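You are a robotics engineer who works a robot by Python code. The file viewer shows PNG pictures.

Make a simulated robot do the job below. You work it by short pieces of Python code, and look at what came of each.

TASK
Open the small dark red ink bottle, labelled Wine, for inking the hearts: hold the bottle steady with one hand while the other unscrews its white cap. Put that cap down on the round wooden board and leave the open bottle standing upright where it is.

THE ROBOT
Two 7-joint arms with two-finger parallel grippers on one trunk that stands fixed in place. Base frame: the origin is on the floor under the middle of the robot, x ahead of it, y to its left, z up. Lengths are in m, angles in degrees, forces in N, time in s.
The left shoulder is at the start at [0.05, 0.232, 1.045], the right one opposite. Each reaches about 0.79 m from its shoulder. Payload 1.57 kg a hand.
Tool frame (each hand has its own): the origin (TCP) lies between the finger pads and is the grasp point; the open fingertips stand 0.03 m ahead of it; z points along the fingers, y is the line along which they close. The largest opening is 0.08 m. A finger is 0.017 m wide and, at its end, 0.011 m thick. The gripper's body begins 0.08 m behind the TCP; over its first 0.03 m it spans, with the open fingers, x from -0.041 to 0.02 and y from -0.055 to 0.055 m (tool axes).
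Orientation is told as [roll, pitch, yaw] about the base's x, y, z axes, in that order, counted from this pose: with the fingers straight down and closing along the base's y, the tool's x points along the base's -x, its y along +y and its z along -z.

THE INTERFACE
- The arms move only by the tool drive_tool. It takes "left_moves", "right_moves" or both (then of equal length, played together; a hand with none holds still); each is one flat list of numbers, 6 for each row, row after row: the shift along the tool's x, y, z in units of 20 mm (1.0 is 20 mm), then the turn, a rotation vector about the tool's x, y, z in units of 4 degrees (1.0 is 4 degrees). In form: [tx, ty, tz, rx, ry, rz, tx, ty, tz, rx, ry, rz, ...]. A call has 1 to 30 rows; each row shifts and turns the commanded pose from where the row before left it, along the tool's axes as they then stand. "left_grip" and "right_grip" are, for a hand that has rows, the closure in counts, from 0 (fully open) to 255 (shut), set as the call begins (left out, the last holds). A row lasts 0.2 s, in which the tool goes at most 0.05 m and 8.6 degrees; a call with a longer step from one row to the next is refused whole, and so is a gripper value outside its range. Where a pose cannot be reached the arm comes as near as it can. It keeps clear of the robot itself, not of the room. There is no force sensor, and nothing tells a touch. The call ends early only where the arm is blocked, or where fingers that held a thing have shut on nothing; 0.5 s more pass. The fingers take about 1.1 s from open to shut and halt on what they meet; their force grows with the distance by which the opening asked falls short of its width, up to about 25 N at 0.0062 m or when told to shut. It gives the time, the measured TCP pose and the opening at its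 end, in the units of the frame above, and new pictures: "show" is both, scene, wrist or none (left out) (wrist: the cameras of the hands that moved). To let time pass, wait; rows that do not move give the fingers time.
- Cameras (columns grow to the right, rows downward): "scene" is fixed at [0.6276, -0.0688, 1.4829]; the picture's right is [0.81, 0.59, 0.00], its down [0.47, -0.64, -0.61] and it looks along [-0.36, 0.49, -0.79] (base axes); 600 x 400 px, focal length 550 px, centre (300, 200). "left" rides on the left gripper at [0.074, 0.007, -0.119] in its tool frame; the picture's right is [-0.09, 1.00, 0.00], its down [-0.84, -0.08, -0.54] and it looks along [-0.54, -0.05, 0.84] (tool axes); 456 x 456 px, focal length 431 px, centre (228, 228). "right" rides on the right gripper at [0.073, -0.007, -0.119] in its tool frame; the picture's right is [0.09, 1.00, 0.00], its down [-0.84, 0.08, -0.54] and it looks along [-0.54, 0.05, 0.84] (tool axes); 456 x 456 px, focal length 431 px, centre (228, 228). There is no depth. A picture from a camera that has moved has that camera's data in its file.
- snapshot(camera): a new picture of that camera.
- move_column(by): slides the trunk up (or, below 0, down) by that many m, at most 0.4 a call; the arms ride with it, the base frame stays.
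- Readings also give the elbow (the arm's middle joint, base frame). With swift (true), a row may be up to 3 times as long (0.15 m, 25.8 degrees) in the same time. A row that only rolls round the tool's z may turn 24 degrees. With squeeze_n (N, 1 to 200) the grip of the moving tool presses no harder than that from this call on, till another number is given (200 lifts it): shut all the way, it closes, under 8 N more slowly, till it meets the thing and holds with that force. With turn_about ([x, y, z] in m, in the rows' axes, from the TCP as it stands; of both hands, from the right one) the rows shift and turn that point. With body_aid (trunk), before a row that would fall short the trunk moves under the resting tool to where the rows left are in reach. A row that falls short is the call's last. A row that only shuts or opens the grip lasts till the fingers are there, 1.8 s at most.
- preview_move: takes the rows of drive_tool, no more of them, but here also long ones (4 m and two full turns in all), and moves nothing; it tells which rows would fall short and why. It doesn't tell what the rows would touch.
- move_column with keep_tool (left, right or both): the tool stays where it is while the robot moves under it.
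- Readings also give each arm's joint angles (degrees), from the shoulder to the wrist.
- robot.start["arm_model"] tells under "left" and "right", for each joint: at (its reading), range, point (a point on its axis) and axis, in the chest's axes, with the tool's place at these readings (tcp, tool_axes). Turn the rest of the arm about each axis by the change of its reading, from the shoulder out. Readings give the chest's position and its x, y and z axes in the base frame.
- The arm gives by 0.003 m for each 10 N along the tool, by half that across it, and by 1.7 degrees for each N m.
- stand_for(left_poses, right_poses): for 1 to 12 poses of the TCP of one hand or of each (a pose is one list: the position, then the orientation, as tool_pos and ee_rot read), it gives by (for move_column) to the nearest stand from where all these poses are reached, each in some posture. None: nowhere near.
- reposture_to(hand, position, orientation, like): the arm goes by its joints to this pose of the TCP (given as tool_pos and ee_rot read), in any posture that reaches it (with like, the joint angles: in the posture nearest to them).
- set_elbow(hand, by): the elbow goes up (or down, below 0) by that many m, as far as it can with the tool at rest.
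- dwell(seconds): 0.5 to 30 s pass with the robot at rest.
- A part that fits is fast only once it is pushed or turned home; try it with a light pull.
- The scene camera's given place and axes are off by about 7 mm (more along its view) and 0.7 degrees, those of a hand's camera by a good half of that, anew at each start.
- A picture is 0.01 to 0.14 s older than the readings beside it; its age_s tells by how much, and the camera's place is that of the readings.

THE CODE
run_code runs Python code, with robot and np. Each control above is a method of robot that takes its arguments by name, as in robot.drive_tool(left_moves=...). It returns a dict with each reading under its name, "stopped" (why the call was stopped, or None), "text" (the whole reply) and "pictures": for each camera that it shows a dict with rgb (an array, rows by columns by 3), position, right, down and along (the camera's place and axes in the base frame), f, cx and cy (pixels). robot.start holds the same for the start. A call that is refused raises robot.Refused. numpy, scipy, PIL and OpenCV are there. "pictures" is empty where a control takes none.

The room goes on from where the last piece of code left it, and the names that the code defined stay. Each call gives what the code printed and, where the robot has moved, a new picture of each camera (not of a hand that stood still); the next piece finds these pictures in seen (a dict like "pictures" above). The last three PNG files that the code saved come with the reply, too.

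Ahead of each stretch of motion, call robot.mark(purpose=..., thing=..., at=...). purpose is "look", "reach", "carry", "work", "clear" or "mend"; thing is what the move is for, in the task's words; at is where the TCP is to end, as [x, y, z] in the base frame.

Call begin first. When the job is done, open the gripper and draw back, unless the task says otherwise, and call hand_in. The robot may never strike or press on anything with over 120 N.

Request:
begin()

```text
The code runs in /workdir/runs/start0.
clock: 0.0
left_tool_pos: [0.2777, 0.3024, 1.0322]
left_ee_rot: [-0.1, 0.0, 0.0]
left_opening: 0.0798
left_joint angles: [1.3, 119.0, 30.1, 123.3, -48.6, 96.7, -136.5]
left_elbow: [0.0662, 0.485, 1.1955]
right_tool_pos: [0.4081, 0.0486, 0.9892]
right_ee_rot: [-0.1, 0.1, 0.0]
right_opening: 0.0799
right_joint angles: [107.0, 1.2, -81.6, 76.3, -75.2, 102.1, -102.0]
right_elbow: [0.3325, -0.2159, 1.1358]
trunk travel left (down, up): [-0.213, 0.229]
chest position: [0.0005, 0.0, 1.0435]
chest axes: [[1.0, 0.0002, 0.0], [-0.0002, 1.0, 0.0], [0.0, 0.0, 1.0]]
at 0 s; pictures: scene, right, left
```

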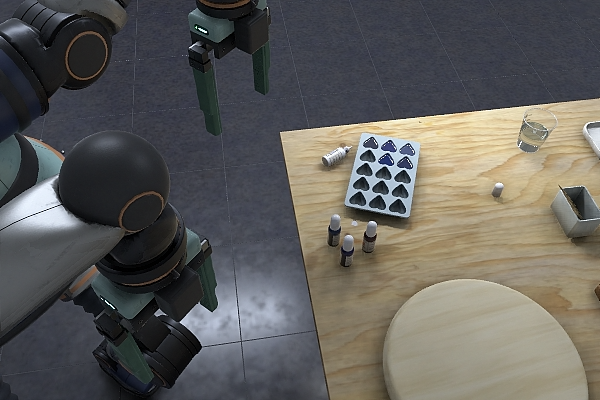

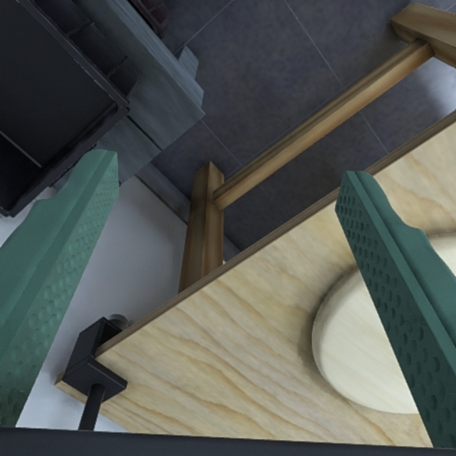

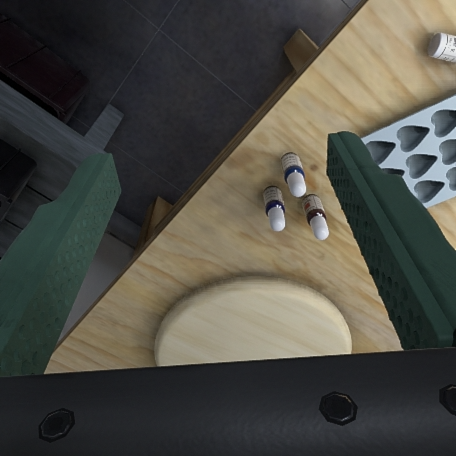

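```python
from PIL import Image
import cv2, json
S=robot.start
print(S.keys())
for k,v in S.items():
    if k!='pictures': print(k,v)
P0=S['pictures']
for k,p in P0.items():
    print(k,{a:b for a,b in p.items() if a!='rgb'})
def crop(p,x0,y0,x1,y1,s,name):
    im=Image.fromarray(np.asarray(p['rgb']).astype(np.uint8)).crop((x0,y0,x1,y1)).resize(((x1-x0)*s,(y1-y0)*s),Image.BICUBIC); im.save(name)
crop(P0['scene'],310,195,400,280,10,'a.png')
crop(P0['left'],245,140,345,250,9,'b.png')
crop(P0['scene'],0,0,600,400,2,'c.png')
```

```text
dict_keys(['stopped', 'text', 'clock', 'left_tool_pos', 'left_ee_rot', 'left_opening', 'left_joint angles', 'left_elbow', 'right_tool_pos', 'right_ee_rot', 'right_opening', 'right_joint angles', 'right_elbow', 'trunk travel left (down, up)', 'chest position', 'chest axes', 'pictures', 'arm_model'])
stopped None
text clock: 0.0
left_tool_pos: [0.2777, 0.3024, 1.0322]
left_ee_rot: [-0.1, 0.0, 0.0]
left_opening: 0.0798
left_joint angles: [1.3, 119.0, 30.1, 123.3, -48.6, 96.7, -136.5]
left_elbow: [0.0662, 0.485, 1.1955]
right_tool_pos: [0.4081, 0.0486, 0.9892]
right_ee_rot: [-0.1, 0.1, 0.0]
right_opening: 0.0799
right_joint angles: [107.0, 1.2, -81.6, 76.3, -75.2, 102.1, -102.0]
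right_elbow: [0.3325, -0.2159, 1.1358]
trunk travel left (down, up): [-0.213, 0.229]
chest position: [0.0005, 0.0, 1.0435]
chest axes: [[1.0, 0.0002, 0.0], [-0.0002, 1.0, 0.0], [0.0, 0.0, 1.0]]
clock 0.0
left_tool_pos [0.2777, 0.3024, 1.0322]
left_ee_rot [-0.1, 0.0, 0.0]
left_opening 0.0798
left_joint angles [1.3, 119.0, 30.1, 123.3, -48.6, 96.7, -136.5]
left_elbow [0.0662, 0.485, 1.1955]
right_tool_pos [0.4081, 0.0486, 0.9892]
right_ee_rot [-0.1, 0.1, 0.0]
right_opening 0.0799
right_joint angles [107.0, 1.2, -81.6, 76.3, -75.2, 102.1, -102.0]
right_elbow [0.3325, -0.2159, 1.1358]
trunk travel left (down, up) [-0.213, 0.229]
chest position [0.0005, 0.0, 1.0435]
chest axes [[1.0, 0.0002, 0.0], [-0.0002, 1.0, 0.0], [0.0, 0.0, 1.0]]
arm_model {'left': {'at': [1.27, 119.0, 30.13, 123.27, -48.62, 96.72, -136.49], 'range': [[-66.0, 170.0], [-23.0, 147.0], [-147.0, 147.0], [2.0, 144.0], [-164.0, 164.0], [-115.0, 115.0], [-172.0, 172.0]], 'point': [[0.05, 0.1677, 0.0], [0.05, 0.2321, 0.0], [0.0491, 0.3094, 0.0428], [0.0639, 0.4848, 0.1519], [0.1389, 0.4344, 0.1757], [0.2785, 0.302, 0.1984], [0.2785, 0.302, 0.1434]], 'axis': [[0.0, -1.0, 0.0], [0.9998, 0.0, 0.0222], [0.0107, -0.8746, -0.4847], [0.5186, 0.4193, -0.7451], [-0.7207, 0.6833, -0.1171], [0.688, 0.7257, 0.0001], [-0.0002, 0.0, 1.0]], 'slides': [False, False, False, False, False, False, False], 'tcp': [0.2786, 0.302, -0.0116], 'tool_axes': [[-1.0, -0.0005, -0.0002], [-0.0005, 1.0, 0.0], [0.0002, 0.0, -1.0]]}, 'right': {'at': [107.01, 1.15, -81.6, 76.34, -75.19, 102.12, -101.99], 'range': [[-66.0, 170.0], [-23.0, 147.0], [-147.0, 147.0], [2.0, 144.0], [-164.0, 164.0], [-115.0, 115.0], [-172.0, 172.0]], 'point': [[0.05, -0.1677, 0.0], [0.05, -0.2321, 0.0], [0.1345, -0.2339, 0.0258], [0.3311, -0.2182, 0.089], [0.3683, -0.1361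, 0.1132], [0.4076, 0.0493, 0.154], [0.4076, 0.0493, 0.099]], 'axis': [[0.0, -1.0, 0.0], [0.2925, 0.0, -0.9563], [0.9561, -0.0201, 0.2924], [-0.2922, -0.146, 0.9452], [0.2028, 0.9563, 0.2105], [-0.9783, 0.2074, 0.0001], [0.0, 0.0005, -1.0]], 'slides': [False, False, False, False, False, False, False], 'tcp': [0.4076, 0.0494, -0.056], 'tool_axes': [[-1.0, -0.0004, 0.0], [-0.0004, 1.0, 0.0005], [0.0, 0.0005, -1.0]]}}
scene {'position': array([ 0.6276, -0.0688,  1.4829]), 'right': array([0.8054, 0.5928, 0.    ]), 'down': array([ 0.468 , -0.6358, -0.6138]), 'along': array([-0.3639,  0.4943, -0.7894]), 'f': 549.5, 'cx': 300.0, 'cy': 200.0, 'age_s': 0.063}
right {'position': array([0.3324, 0.0439, 1.1076]), 'right': array([-9.370e-02,  9.956e-01,  2.000e-04]), 'down': array([0.8366, 0.0787, 0.5421]), 'along': array([ 0.5397,  0.051 , -0.8403]), 'f': 430.6, 'cx': 228.0, 'cy': 228.0, 'age_s': 0.029}
left {'position': array([0.2046, 0.3084, 1.1527]), 'right': array([ 9.270e-02,  9.957e-01, -9.000e-04]), 'down': array([ 0.8377, -0.0775,  0.5406]), 'along': array([ 0.5382, -0.0509, -0.8413]), 'f': 430.6, 'cx': 228.0, 'cy': 228.0, 'age_s': 0.044}
at 0 s; pictures: a.png, b.png, c.png
```

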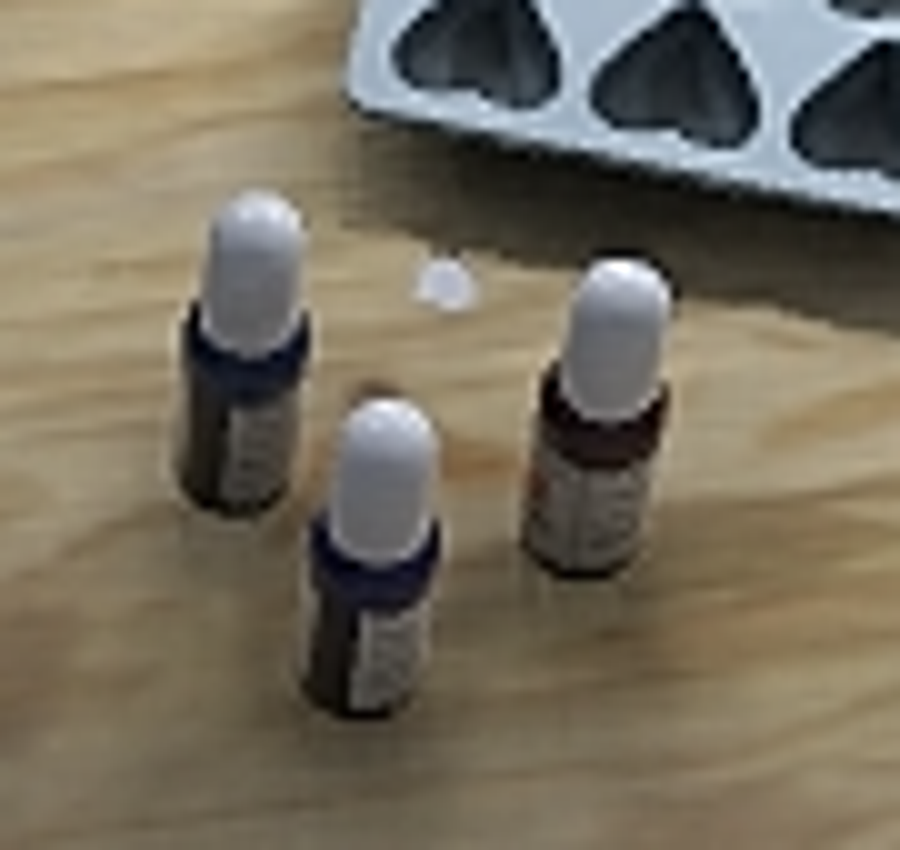

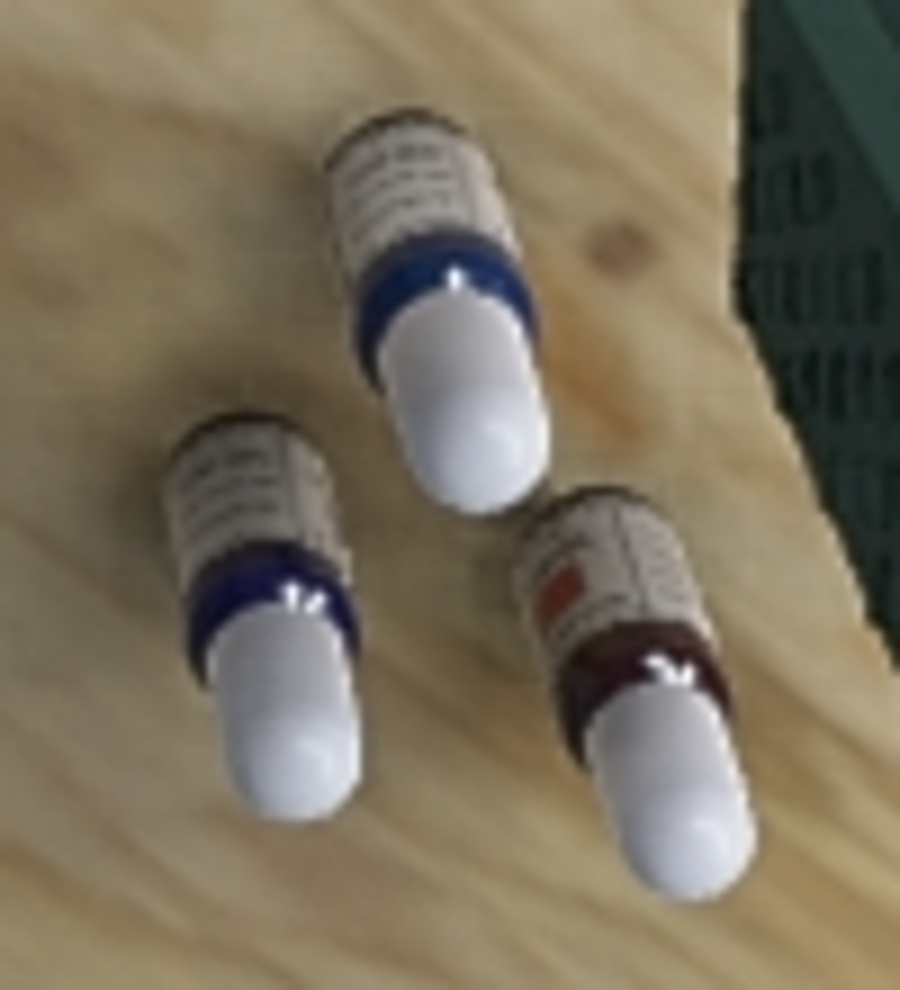

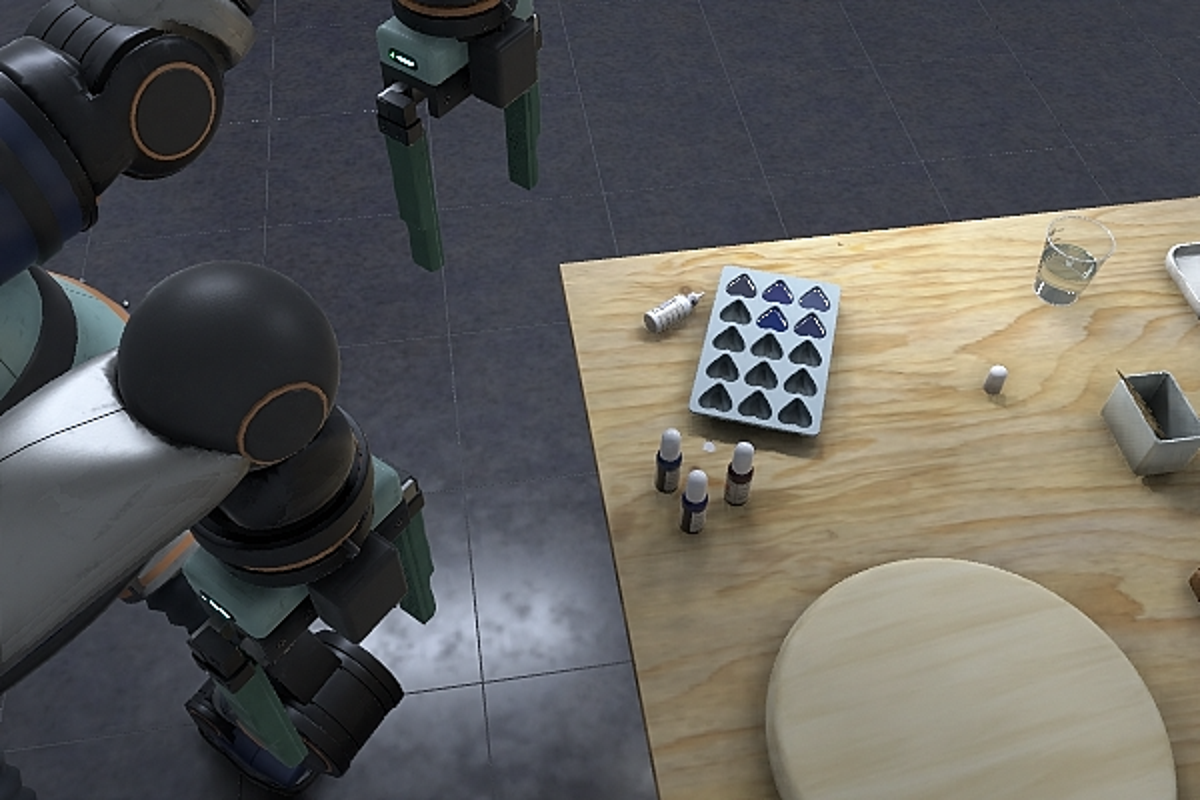

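```python
def ray(p,u,v):
    d=np.array(p['along'])+np.array(p['right'])*(u-p['cx'])/p['f']+np.array(p['down'])*(v-p['cy'])/p['f']
    return np.array(p['position']),d/np.linalg.norm(d)
def tri(*rs):
    A=np.zeros((3,3));b=np.zeros(3)
    for o,d in rs:
        M=np.eye(3)-np.outer(d,d);A+=M;b+=M@o
    x=np.linalg.solve(A,b)
    return x,[float(np.linalg.norm(np.cross(x-o,d))) for o,d in rs]
def onz(p,u,v,z):
    o,d=ray(p,u,v);return o+d*(z-o[2])/d[2]
def proj(p,X):
    r=np.asarray(X)-np.array(p['position']);z=r@np.array(p['along'])
    return np.stack([p['cx']+p['f']*(r@np.array(p['right']))/z,p['cy']+p['f']*(r@np.array(p['down']))/z],-1)
np.set_printoptions(precision=4,suppress=True,linewidth=160)
sc,lf,rt=P0['scene'],P0['left'],P0['right']
for n,a,b in [('red dome',(372.2,225.7),(245+690/9,140+835/9)),('b1 dome',(335.8,218.8),(245+483/9,140+445/9)),('b2 dome',(348.7,239.8),(245+296/9,140+757/9)),
 ('red sh',(370.5,235.2),(245+645/9,140+715/9)),('b1 sh',(334.6,228.7),(245+448/9,140+325/9)),('b2 sh',(347.5,249.5),(245+273/9,140+632/9)),
 ('red base',(368.4,247.7),(245+605/9,140+570/9)),('b1 base',(333.5,241.8),(245+408/9,140+190/9)),('b2 base',(346.4,261.7),(245+248/9,140+492/9)),
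 ('knot',(347.5,234.5),(245+620/9,140+247/9))]:
    print(n,*tri(ray(sc,*a),ray(lf,*b)))
crop(lf,300,0,456,230,5,'a.png')
crop(sc,290,110,450,280,6,'b.png')
crop(lf,0,0,456,456,2,'c.png')
```

```text
red dome [0.4346 0.375  0.814 ] [0.000249731372563747, 0.0002497313725636392]
b1 dome [0.3849 0.3527 0.8162] [0.0009673518331373067, 0.0009673518331371916]
b2 dome [0.4205 0.3337 0.8142] [0.0008944220370202907, 0.0008944220370203478]
red sh [0.4348 0.3745 0.7896] [0.0002328471791675625, 0.00023284717916759163]
b1 sh [0.3845 0.3526 0.7902] [0.0010808991826356446, 0.001080899182635504]
b2 sh [0.4207 0.3336 0.7884] [0.0009688818981618756, 0.0009688818981618468]
red base [0.4354 0.375  0.7555] [0.001011858851526676, 0.0010118588515267404]
b1 base [0.385  0.3525 0.7547] [0.0014170513674937116, 0.0014170513674938874]
b2 base [0.4216 0.3337 0.7546] [0.0011285136836714906, 0.0011285136836716111]
knot [0.3947 0.3767 0.7544] [0.0006089914262425393, 0.0006089914262424903]
at 0 s; pictures: a.png, b.png, c.png
```

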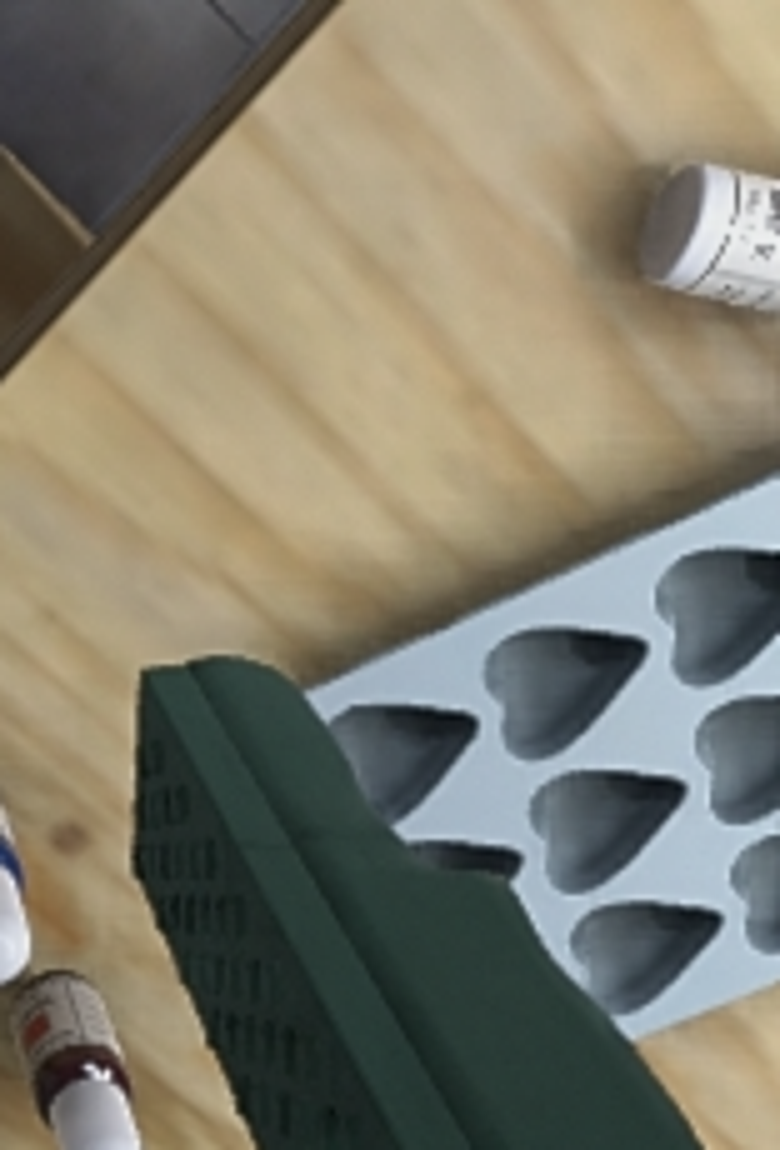

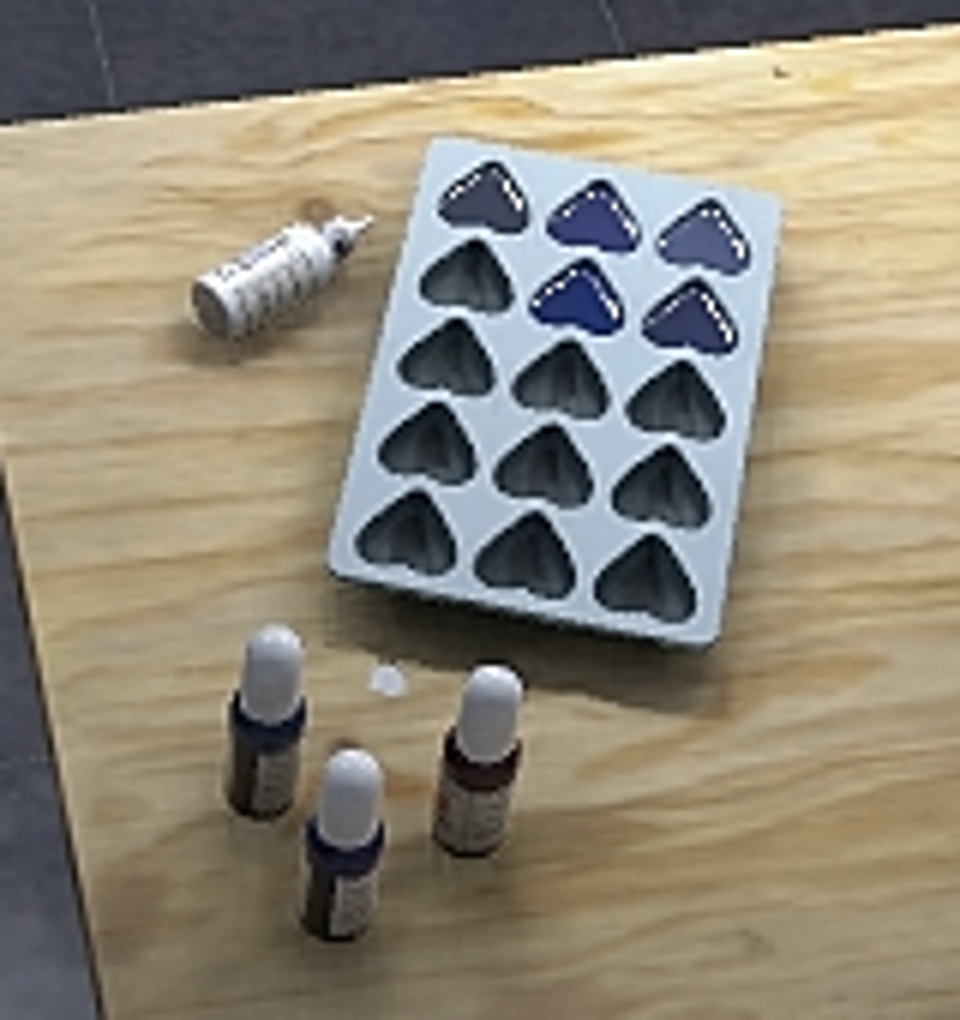

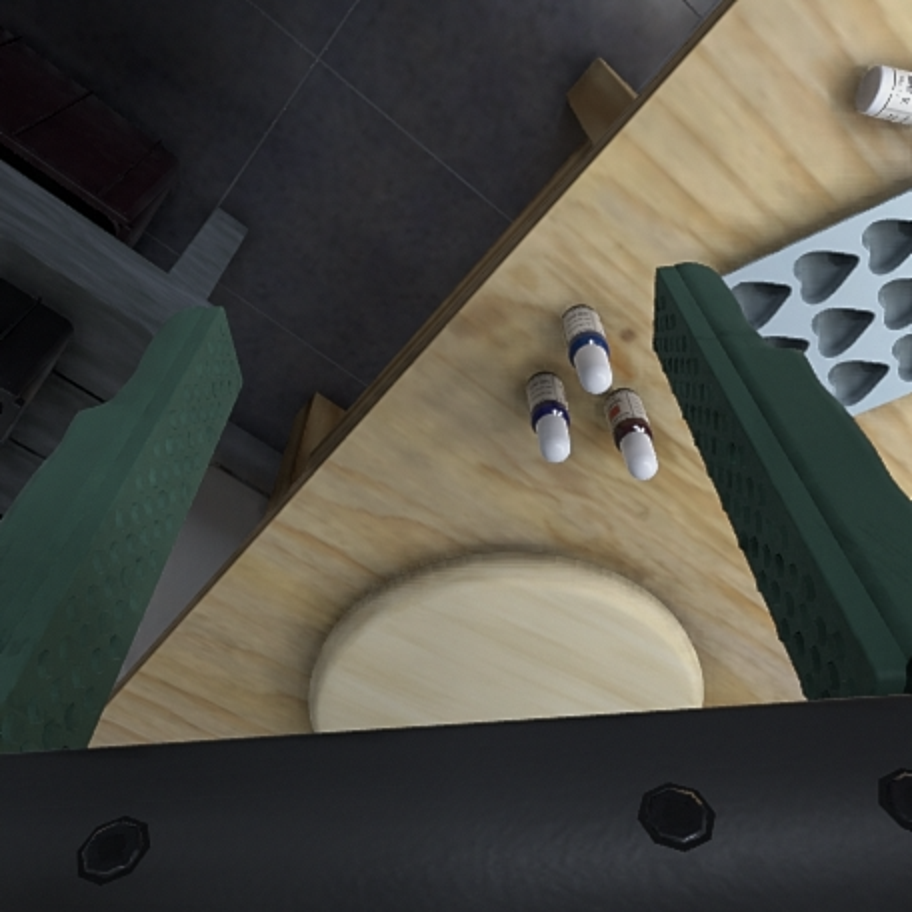

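```python
ZT=0.754
def topview(p,z,x0=0.2,x1=0.9,y0=0.0,y1=0.9,res=0.001):
    xs=np.arange(x1,x0,-res);ys=np.arange(y1,y0,-res)
    X,Y=np.meshgrid(xs,ys,indexing='ij')
    uv=proj(p,np.stack([X,Y,np.full_like(X,z)],-1)).astype(np.float32)
    im=cv2.remap(np.asarray(p['rgb']).astype(np.uint8),uv[...,0]-0.5,uv[...,1]-0.5,cv2.INTER_CUBIC)
    for x in np.arange(np.ceil(x0*10)/10,x1,0.1):
        r=int((x1-x)/res);cv2.line(im,(0,r),(im.shape[1],r),(255,0,0),1);cv2.putText(im,'x%.1f'%x,(2,r-2),0,0.45,(255,255,0))
    for y in np.arange(np.ceil(y0*10)/10,y1,0.1):
        c=int((y1-y)/res);cv2.line(im,(c,0),(c,im.shape[0]),(255,0,0),1);cv2.putText(im,'y%.1f'%y,(c+2,12),0,0.45,(255,255,0))
    return im
Image.fromarray(topview(sc,ZT)).save('a.png')
Image.fromarray(topview(lf,ZT)).save('b.png')
Image.fromarray(topview(rt,ZT)).save('c.png')
# heart tips
print(tri(ray(sc,290+418/6,110+487/6),ray(lf,300+478/5,720/5)))
print(tri(ray(sc,290+438/6,110+400/6),ray(lf,300+648/5,643/5)))
print(tri(ray(sc,290+553/6,110+422/6),ray(lf,300+686/5,785/5)))
print(tri(ray(sc,290+670/6,110+443/6),ray(lf,300+723/5,917/5)))
```

```text
(array([0.3691, 0.4492, 0.7733]), [0.00012082665822046846, 0.00012082665822057478])
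(array([0.3569, 0.4784, 0.7738]), [0.0001669502308452114, 0.0001669502308451414])
(array([0.3867, 0.491 , 0.7726]), [0.0006359251031649294, 0.0006359251031648731])
(array([0.4166, 0.504 , 0.7717]), [0.0011182889088862703, 0.001118288908886421])
at 0 s; pictures: a.png, b.png, c.png
```

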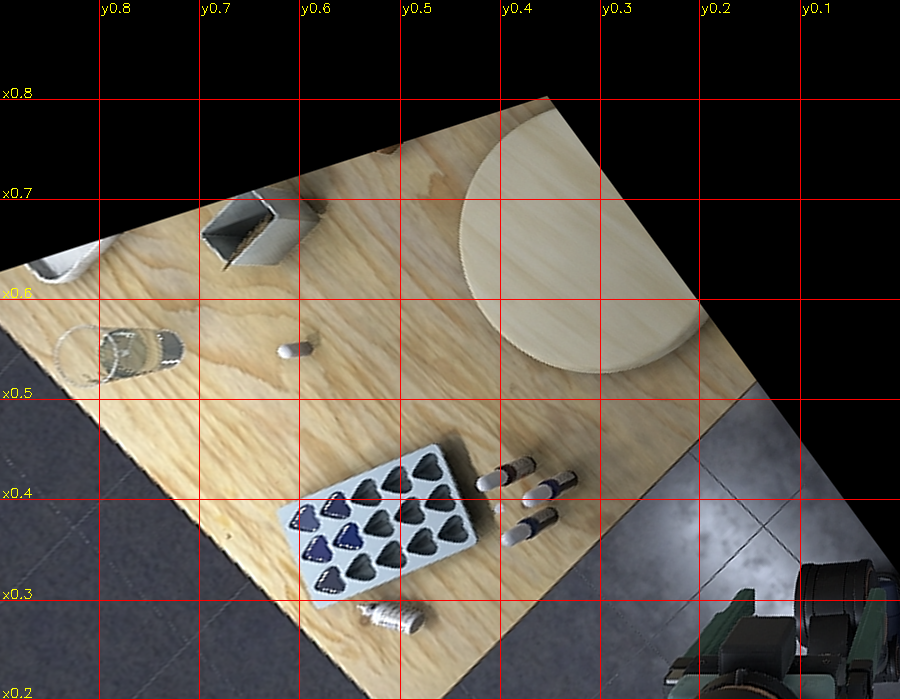

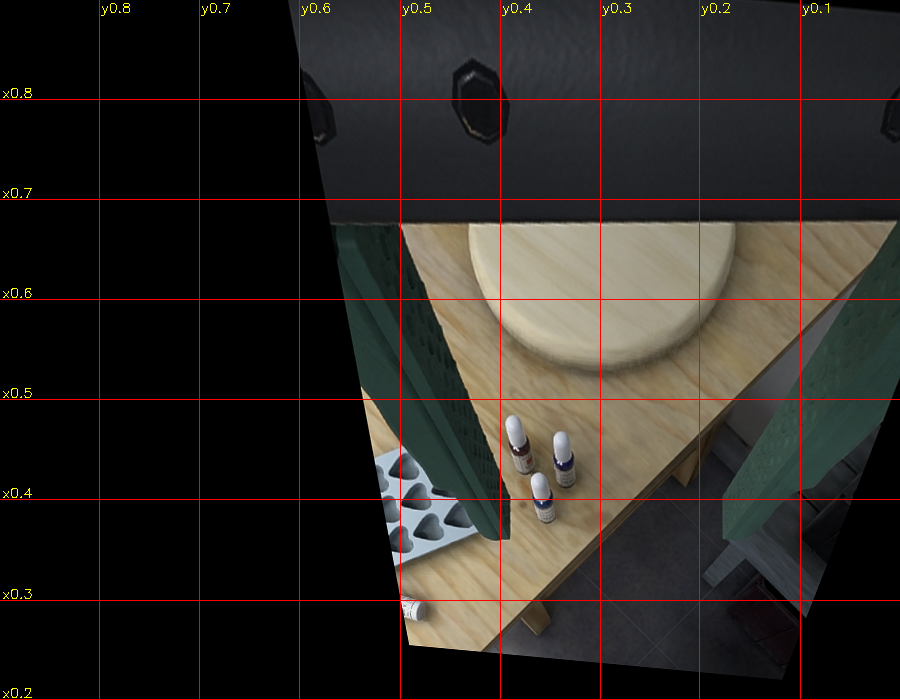

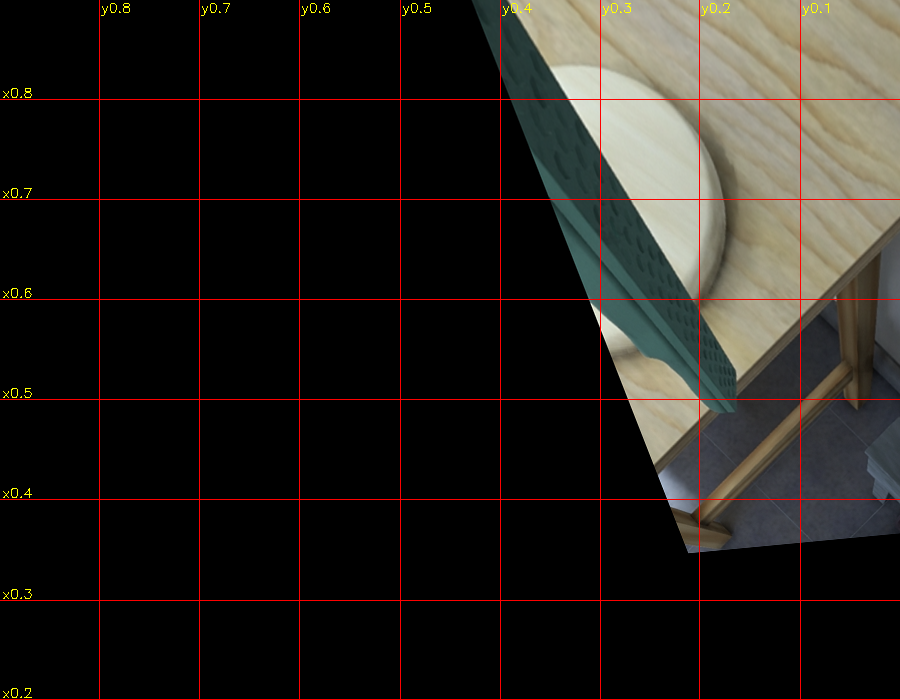

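```python
from scipy.spatial.transform import Rotation as Ro
from scipy.optimize import least_squares
R0=np.diag([-1.,1,-1])
def rpy2R(r): return Ro.from_euler('xyz',r,degrees=True).as_matrix()@R0
def R2rpy(R): return Ro.from_matrix(R@R0.T).as_euler('xyz',degrees=True)
def Rside(head,tilt): return rpy2R([0,-(90-tilt),head])
AM=S['arm_model']
def fk(h,q,cz=1.0435,pts=False):
    m=AM[h];R=np.eye(3);t=np.zeros(3);P=[]
    for i in range(7):
        a=np.array(m['axis'][i]);a/=np.linalg.norm(a);p=np.array(m['point'][i])
        P.append(R@p+t+[0,0,cz])
        Ri=Ro.from_rotvec(a*np.radians(q[i]-m['at'][i])).as_matrix()
        t=R@(p-Ri@p)+t;R=R@Ri
    pos=R@np.array(m['tcp'])+t+[0,0,cz];Rt=R@np.array(m['tool_axes']).T
    return (pos,Rt,P) if pts else (pos,Rt)
def ik(h,p,R,q0,cz=None):
    rg=np.array(AM[h]['range']);lo=list(rg[:,0]);hi=list(rg[:,1]);x0=list(np.clip(q0,rg[:,0]+.01,rg[:,1]-.01))
    if cz is None: lo+=[83.1];hi+=[127];x0+=[100]
    def f(x):
        a,b=fk(h,x[:7],x[7]/100 if cz is None else cz)
        return np.r_[(a-p)*1000,Ro.from_matrix(b@R.T).as_rotvec()*300,0.002*(x[:7]-np.array(q0))]
    r=least_squares(f,x0,bounds=(lo,hi));return r.x,np.linalg.norm(r.fun[:6])
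B=np.array([0.435,0.375,0.781])
for head in (60,71,80,90,100):
    for tilt in (0,10,15,20,25,30):
        R=Rside(head,tilt);p=B-0.02*R[:,2]
        x,e=ik('right',p,R,S['right_joint angles'])
        r=robot.stand_for(right_poses=[list(p)+list(R2rpy(R))])
        print(head,tilt,np.round(x,0),round(e,1),r['text'][:150].replace('\n',' | '))
crop(rt,300,150,456,456,4,'a.png')
crop(sc,180,0,290,145,7,'b.png')
crop(rt,0,130,156,436,4,'c.png')
```

```text
solution.py:74: UserWarning: Gimbal lock detected. Setting third angle to zero since it is not possible to uniquely determine all angles.
60 0 [  55.  -23.  -62.   73. -164.   28. -155.   83.] 30.7 by: -0.2
60 10 [  87.  -21.  -89.   72. -164.   35. -107.   83.] 0.0 by: -0.2
60 15 [  92.  -22.  -90.   70. -151.   35. -112.   83.] 0.0 by: -0.2
60 20 [  90.  -23.  -90.   68. -145.   36. -119.   86.] 1.0 by: -0.2
60 25 [  90.  -23.  -90.   67. -137.   38. -126.   88.] 7.3 by: None
60 30 [  90.  -23.  -90.   66. -131.   40. -131.   89.] 14.9 by: None
71 0 [  67.  -19.  -74.   69. -161.   16. -140.   83.] 0.0 by: -0.2
71 10 [  83.  -18.  -84.   69. -144.   21. -134.   83.] 0.0 by: -0.2
71 15 [  91.  -19.  -89.   67. -132.   22. -136.   83.] 0.0 by: -0.2
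71 20 [  96.  -20.  -91.   64. -117.   24. -145.   83.] 0.0 by: -0.2
71 25 [  97.  -22.  -88.   61. -106.   30. -155.   83.] 0.0 by: -0.1
71 30 [  90.  -23.  -90.   60. -109.   32. -157.   90.] 4.9 by: None
80 0 [  81.  -17.  -90.   63. -126.   -1. -153.   83.] 0.0 by: -0.2
80 10 [ 100.  -19. -106.   62. -116.   -3. -136.   83.] 0.0 by: -0.2
80 15 [  91.  -20. -104.   61.  -90.    3. -172.   90.] 4.9 by: -0.2
80 20 [  91.  -20. -104.   60.  -90.    8. -172.   91.] 8.6 by: -0.2
80 25 [  91.  -22. -103.   59.  -90.   13. -172.   93.] 12.8 by: -0.1
80 30 [  91.  -23. -102.   58.  -90.   19. -172.   94.] 17.7 by: None
90 0 [  95.  -21. -111.   51. -129.  -26. -126.   83.] 0.0 by: -0.2
90 10 [ 103.  -23. -115.   50. -142.  -23. -104.   83.] 0.0 by: -0.2
90 15 [ 103.  -23. -112.   49. -164.  -22.  -84.   84.] 0.9 by: -0.2
90 20 [ 106.  -23. -116.   52. -164.  -22.  -80.   85.] 9.7 by: -0.2
90 25 [  91.  -20. -110.   64.  -90.    5. -172.   96.] 53.5 by: None
90 30 [  91.  -21. -110.   63.  -90.   11. -172.   97.] 57.4 by: None
100 0 [  88.  -23. -101.   39. -164.  -38. -102.   83.] 11.0 by: None
100 10 [  97.  -23. -108.   41. -164.  -37.  -92.   83.] 14.2 by: None
100 15 [ 102.  -23. -112.   43. -164.  -36.  -87.   83.] 18.8 by: None
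100 20 [ 105.  -23. -116.   45. -164.  -36.  -84.   84.] 25.3 by: None
100 25 [ 108.  -23. -119.   48. -164.  -36.  -81.   85.] 33.6 by: None
100 30 [ 112.  -23. -122.   50. -164.  -36.  -78.   86.] 43.5 by: None
at 0 s; pictures: scene, a.png, b.png, c.png
```

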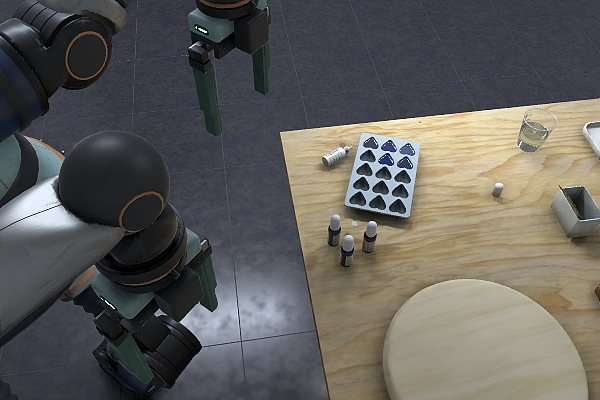

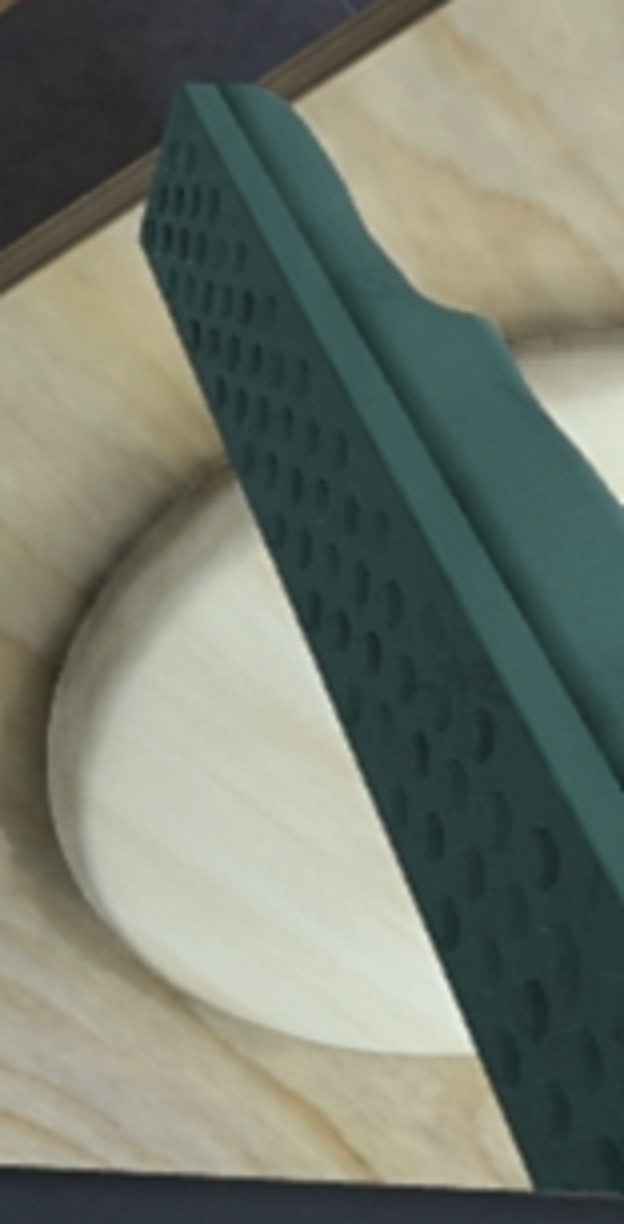

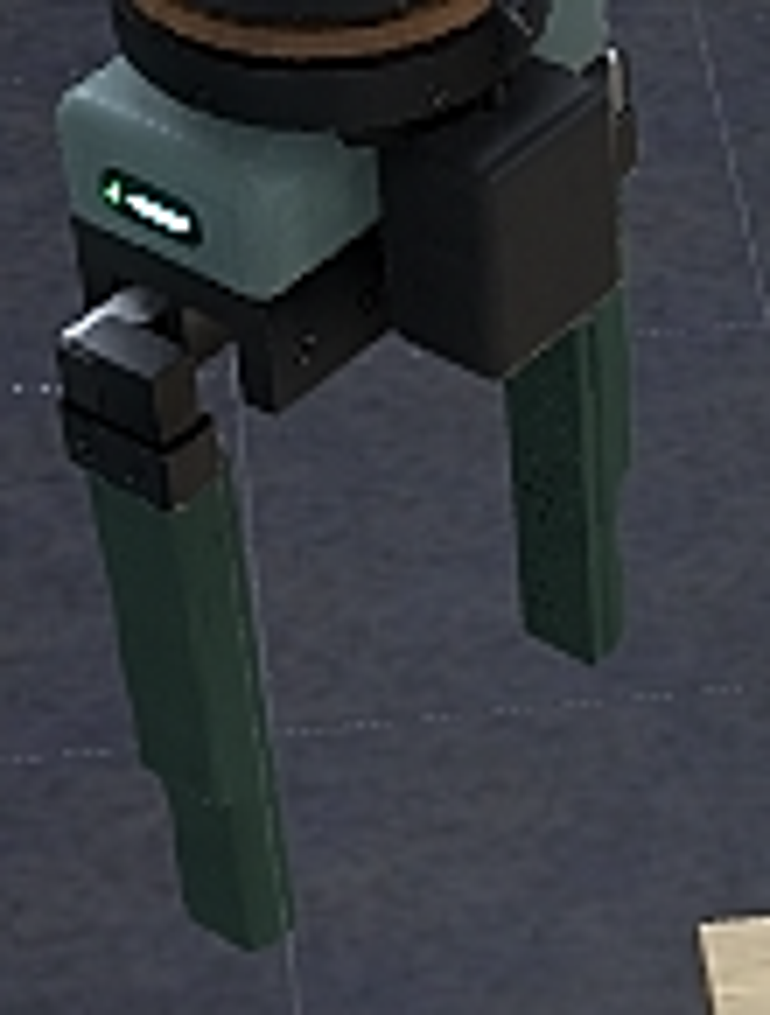

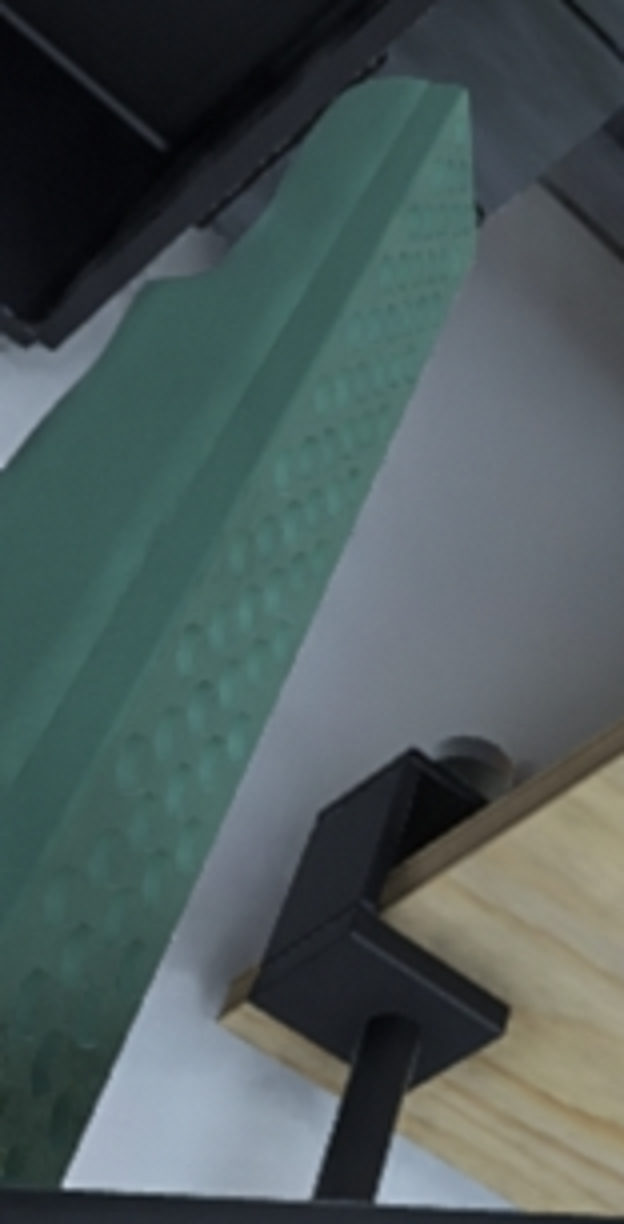

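```python
import warnings;warnings.filterwarnings('ignore')
from scipy.ndimage import map_coordinates,gaussian_filter
def incam(p,pos,rpy):
    R=rpy2R(rpy);q=dict(p);q['position']=R.T@(np.array(p['position'])-pos)
    for k in('right','down','along'):q[k]=R.T@np.array(p[k])
    return q
ct={'left':incam(lf,np.array(S['left_tool_pos']),S['left_ee_rot']),'right':incam(rt,np.array(S['right_tool_pos']),S['right_ee_rot'])}
def overlay(p,curves,box,s,name,gain=1.0):
    x0,y0,x1,y1=box
    im=np.array(Image.fromarray(np.clip(np.asarray(p['rgb'])*gain,0,255).astype(np.uint8)).crop(box).resize(((x1-x0)*s,(y1-y0)*s),Image.BICUBIC))
    for c in curves:
        uv=(proj(p,np.array(c))-[x0,y0])*s-0.5
        cv2.polylines(im,[np.round(uv*16).astype(np.int32)],False,(255,40,0),1,cv2.LINE_AA,4)
    Image.fromarray(im).save(name)
def fing(o):
    return [[(0.0085,s*o/2,-0.07),(0.0085,s*o/2,0.03),(-0.0085,s*o/2,0.03),(-0.0085,s*o/2,-0.07)] for s in(1,-1)]+[[(0.0085,s*o/2,0.03),(0.0085,s*(o/2+.011),0.03),(0.0085,s*(o/2+.011),0.0),(0.0085,s*(o/2+.016),0.0),(0.0085,s*(o/2+.016),-0.05)] for s in(1,-1)]
for h,n in(('left','a.png'),('right','b.png')):
    print(h,{k:ct[h][k] for k in('position','right','down','along')})
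    overlay(ct[h],fing(0.08),(0,100,456,456),3,n,1.5)
```

```text
left {'position': array([ 0.0731,  0.0058, -0.1205]), 'right': array([-0.0927,  0.9957, -0.0008]), 'down': array([-0.8377, -0.0784, -0.5405]), 'along': array([-0.5382, -0.0494,  0.8414])}
right {'position': array([ 0.0759, -0.0049, -0.1183]), 'right': array([ 0.0937,  0.9956, -0.0018]), 'down': array([-0.8357,  0.0778, -0.5437]), 'along': array([-0.5412,  0.0525,  0.8393])}
at 0 s; pictures: a.png, b.png
```

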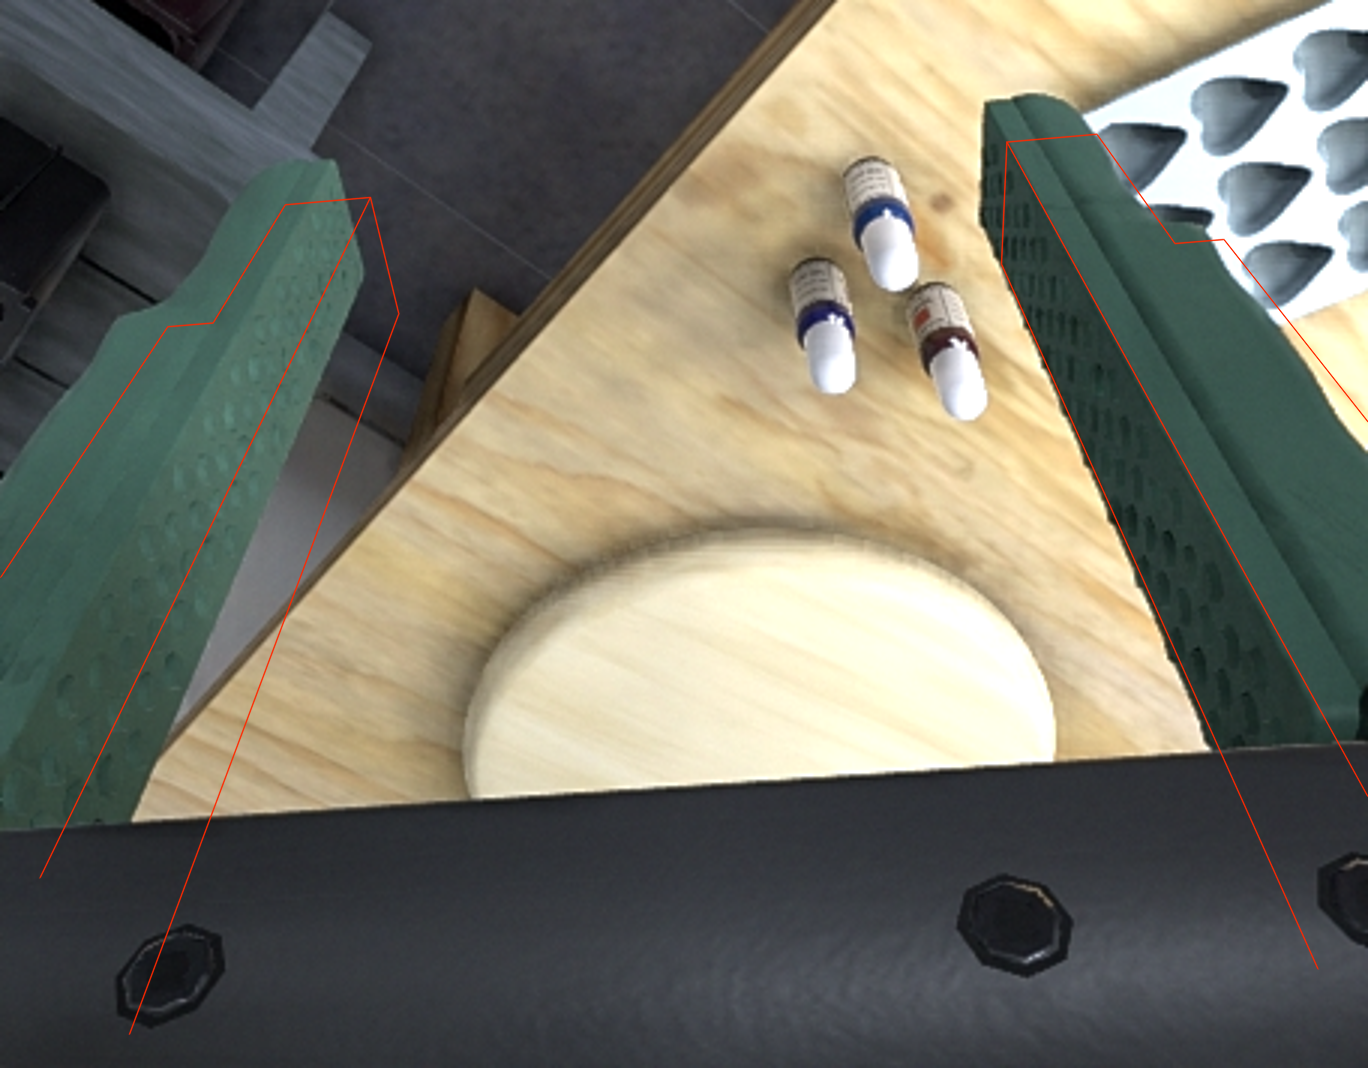

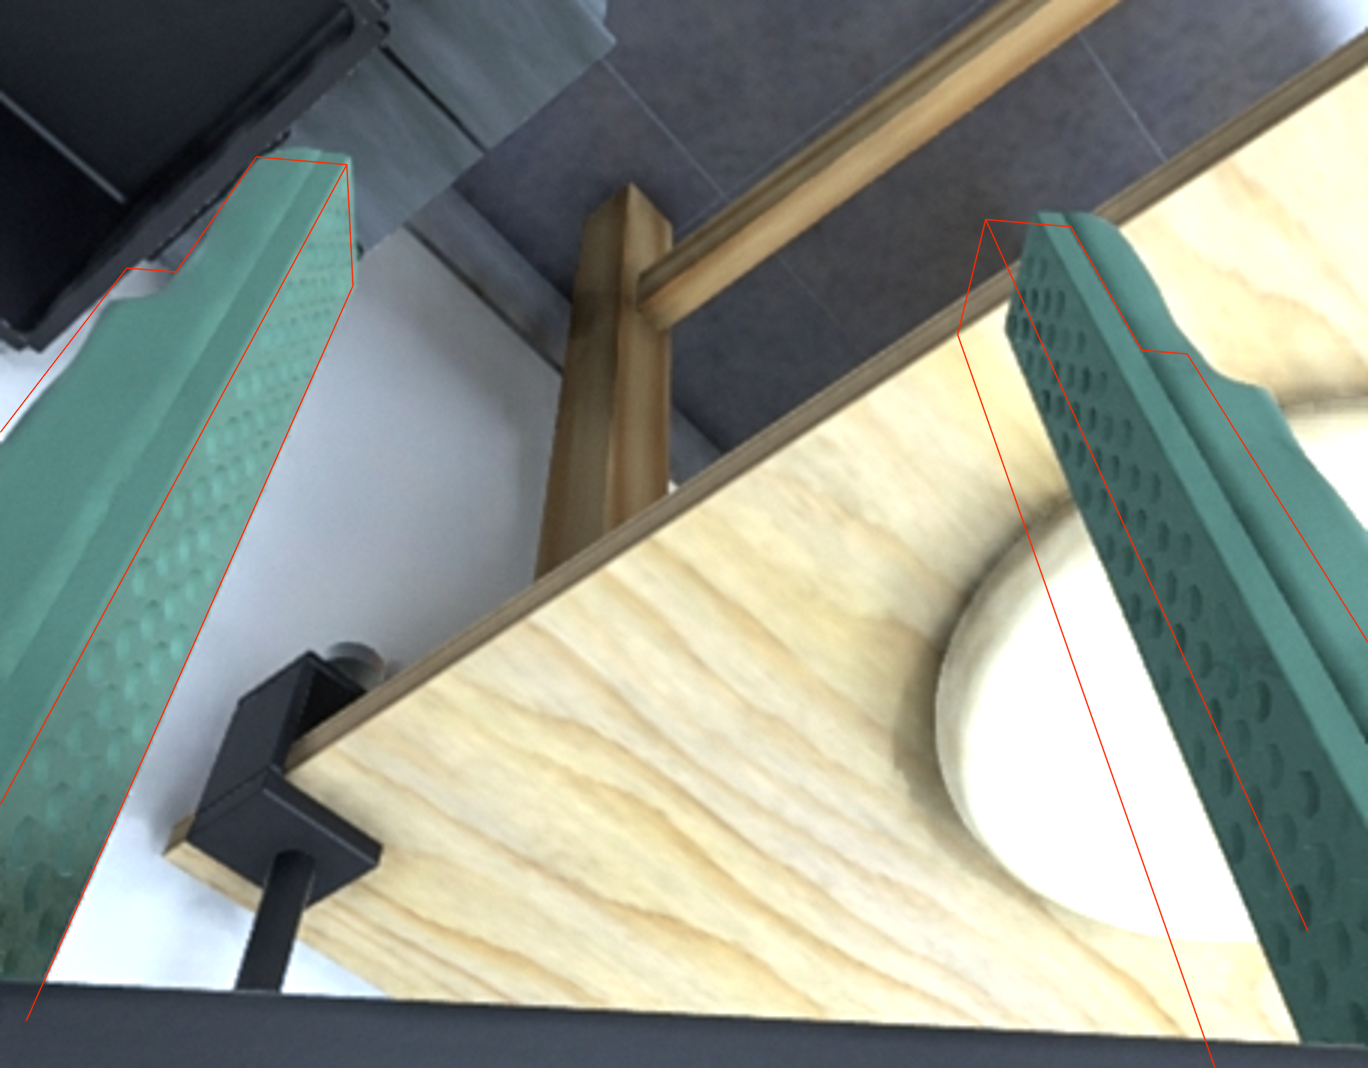

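```python
def mkcam(pos,Rc,f=430.6,cx=228.,cy=228.,rgb=None):
    return dict(position=np.array(pos),right=Rc[:,0],down=Rc[:,1],along=Rc[:,2],f=f,cx=cx,cy=cy,rgb=rgb)
def camR(p):
    M=np.stack([p['right'],p['down'],p['along']],1);U,_,V=np.linalg.svd(M);return U@V
def pert(p,d):
    return mkcam(np.array(p['position'])+d[:3]*1e-3,Ro.from_rotvec(np.radians(d[3:6])).as_matrix()@camR(p),p['f'],p['cx'],p['cy'],p.get('rgb'))
def px(u,v):return np.array([u/3,100+v/3])
FO={'left':dict(c={(1,-1):px(333,161),(-1,-1):px(364,274),(1,1):px(984,101),(-1,1):px(980,219)},e={-1:[px(175,725),px(315,397)],1:[px(1209,748),px(1085,458)]}),
    'right':dict(c={(1,-1):px(351,156),(-1,-1):px(357,281),(1,1):px(1037,212),(-1,1):px(1005,328)},e={-1:[px(46,980),px(240,541)],1:[px(1300,1041),px(1074,498)]})}
def fres(cam,h,g):
    r=[];w,o,zt=g
    for (sx,sy),uv in FO[h]['c'].items(): r+=list(proj(cam,[sx*w,sy*o,zt])-uv)
    for sy,l in FO[h]['e'].items():
        a=proj(cam,[-w,sy*o,zt]);b=proj(cam,[-w,sy*o,-0.05]);d=(b-a)/np.linalg.norm(b-a)
        for uv in l:r.append(d[0]*(uv-a)[1]-d[1]*(uv-a)[0])
    return np.array(r)
def f(x):
    g=x[12:15]*1e-3
    return np.r_[fres(pert(ct['left'],x[:6]),'left',g)/0.5,fres(pert(ct['right'],x[6:12]),'right',g)/0.5,x[:3]/3,x[3:6]/.3,x[6:9]/3,x[9:12]/.3,(x[12]-8.5)/.5,(x[13]-40)/1,(x[14]-30)/1]
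r=least_squares(f,np.r_[np.zeros(12),8.5,40,30]);print(r.x,r.fun)
def circ(c,r,z):
    t=np.linspace(0,2*np.pi,60);return np.stack([c[0]+r*np.cos(t),c[1]+r*np.sin(t),np.full(60,z)],1)
bots={'red':(0.4349,0.3748),'b1':(0.3848,0.3526),'b2':(0.4208,0.3337)}
cur=[]
for c in bots.values(): cur+=[circ(c,0.0103,0.7545),circ(c,0.0103,0.787),circ(c,0.008,0.793),circ(c,0.0075,0.814)]
overlay(lf,cur,(250,140,340,250),10,'a.png');overlay(sc,cur,(320,205,390,275),14,'b.png')
```

```text
[-1.9391  3.4865 -3.8429 -0.0788 -0.7296  0.2366 -3.8412 -2.5734  4.7669  0.0326  0.0435  0.3016  8.3274 41.3586 29.8973] [ 1.0336 -0.0539  0.4768  0.4862 -0.1871 -0.3327 -0.0836  0.8868 -0.2655 -1.1787  0.8736 -0.782  -0.4175 -0.01    0.107  -0.943  -0.8426 -0.0686  0.1554
  0.9658 -0.0851  0.5937 -0.1545  0.6146 -0.6464  1.1622 -1.281  -0.2627 -2.4319  0.7886 -1.2804 -0.8578  1.589   0.1085  0.1449  1.0052 -0.3452  1.3586
 -0.1027]
at 0 s; pictures: a.png, b.png
```

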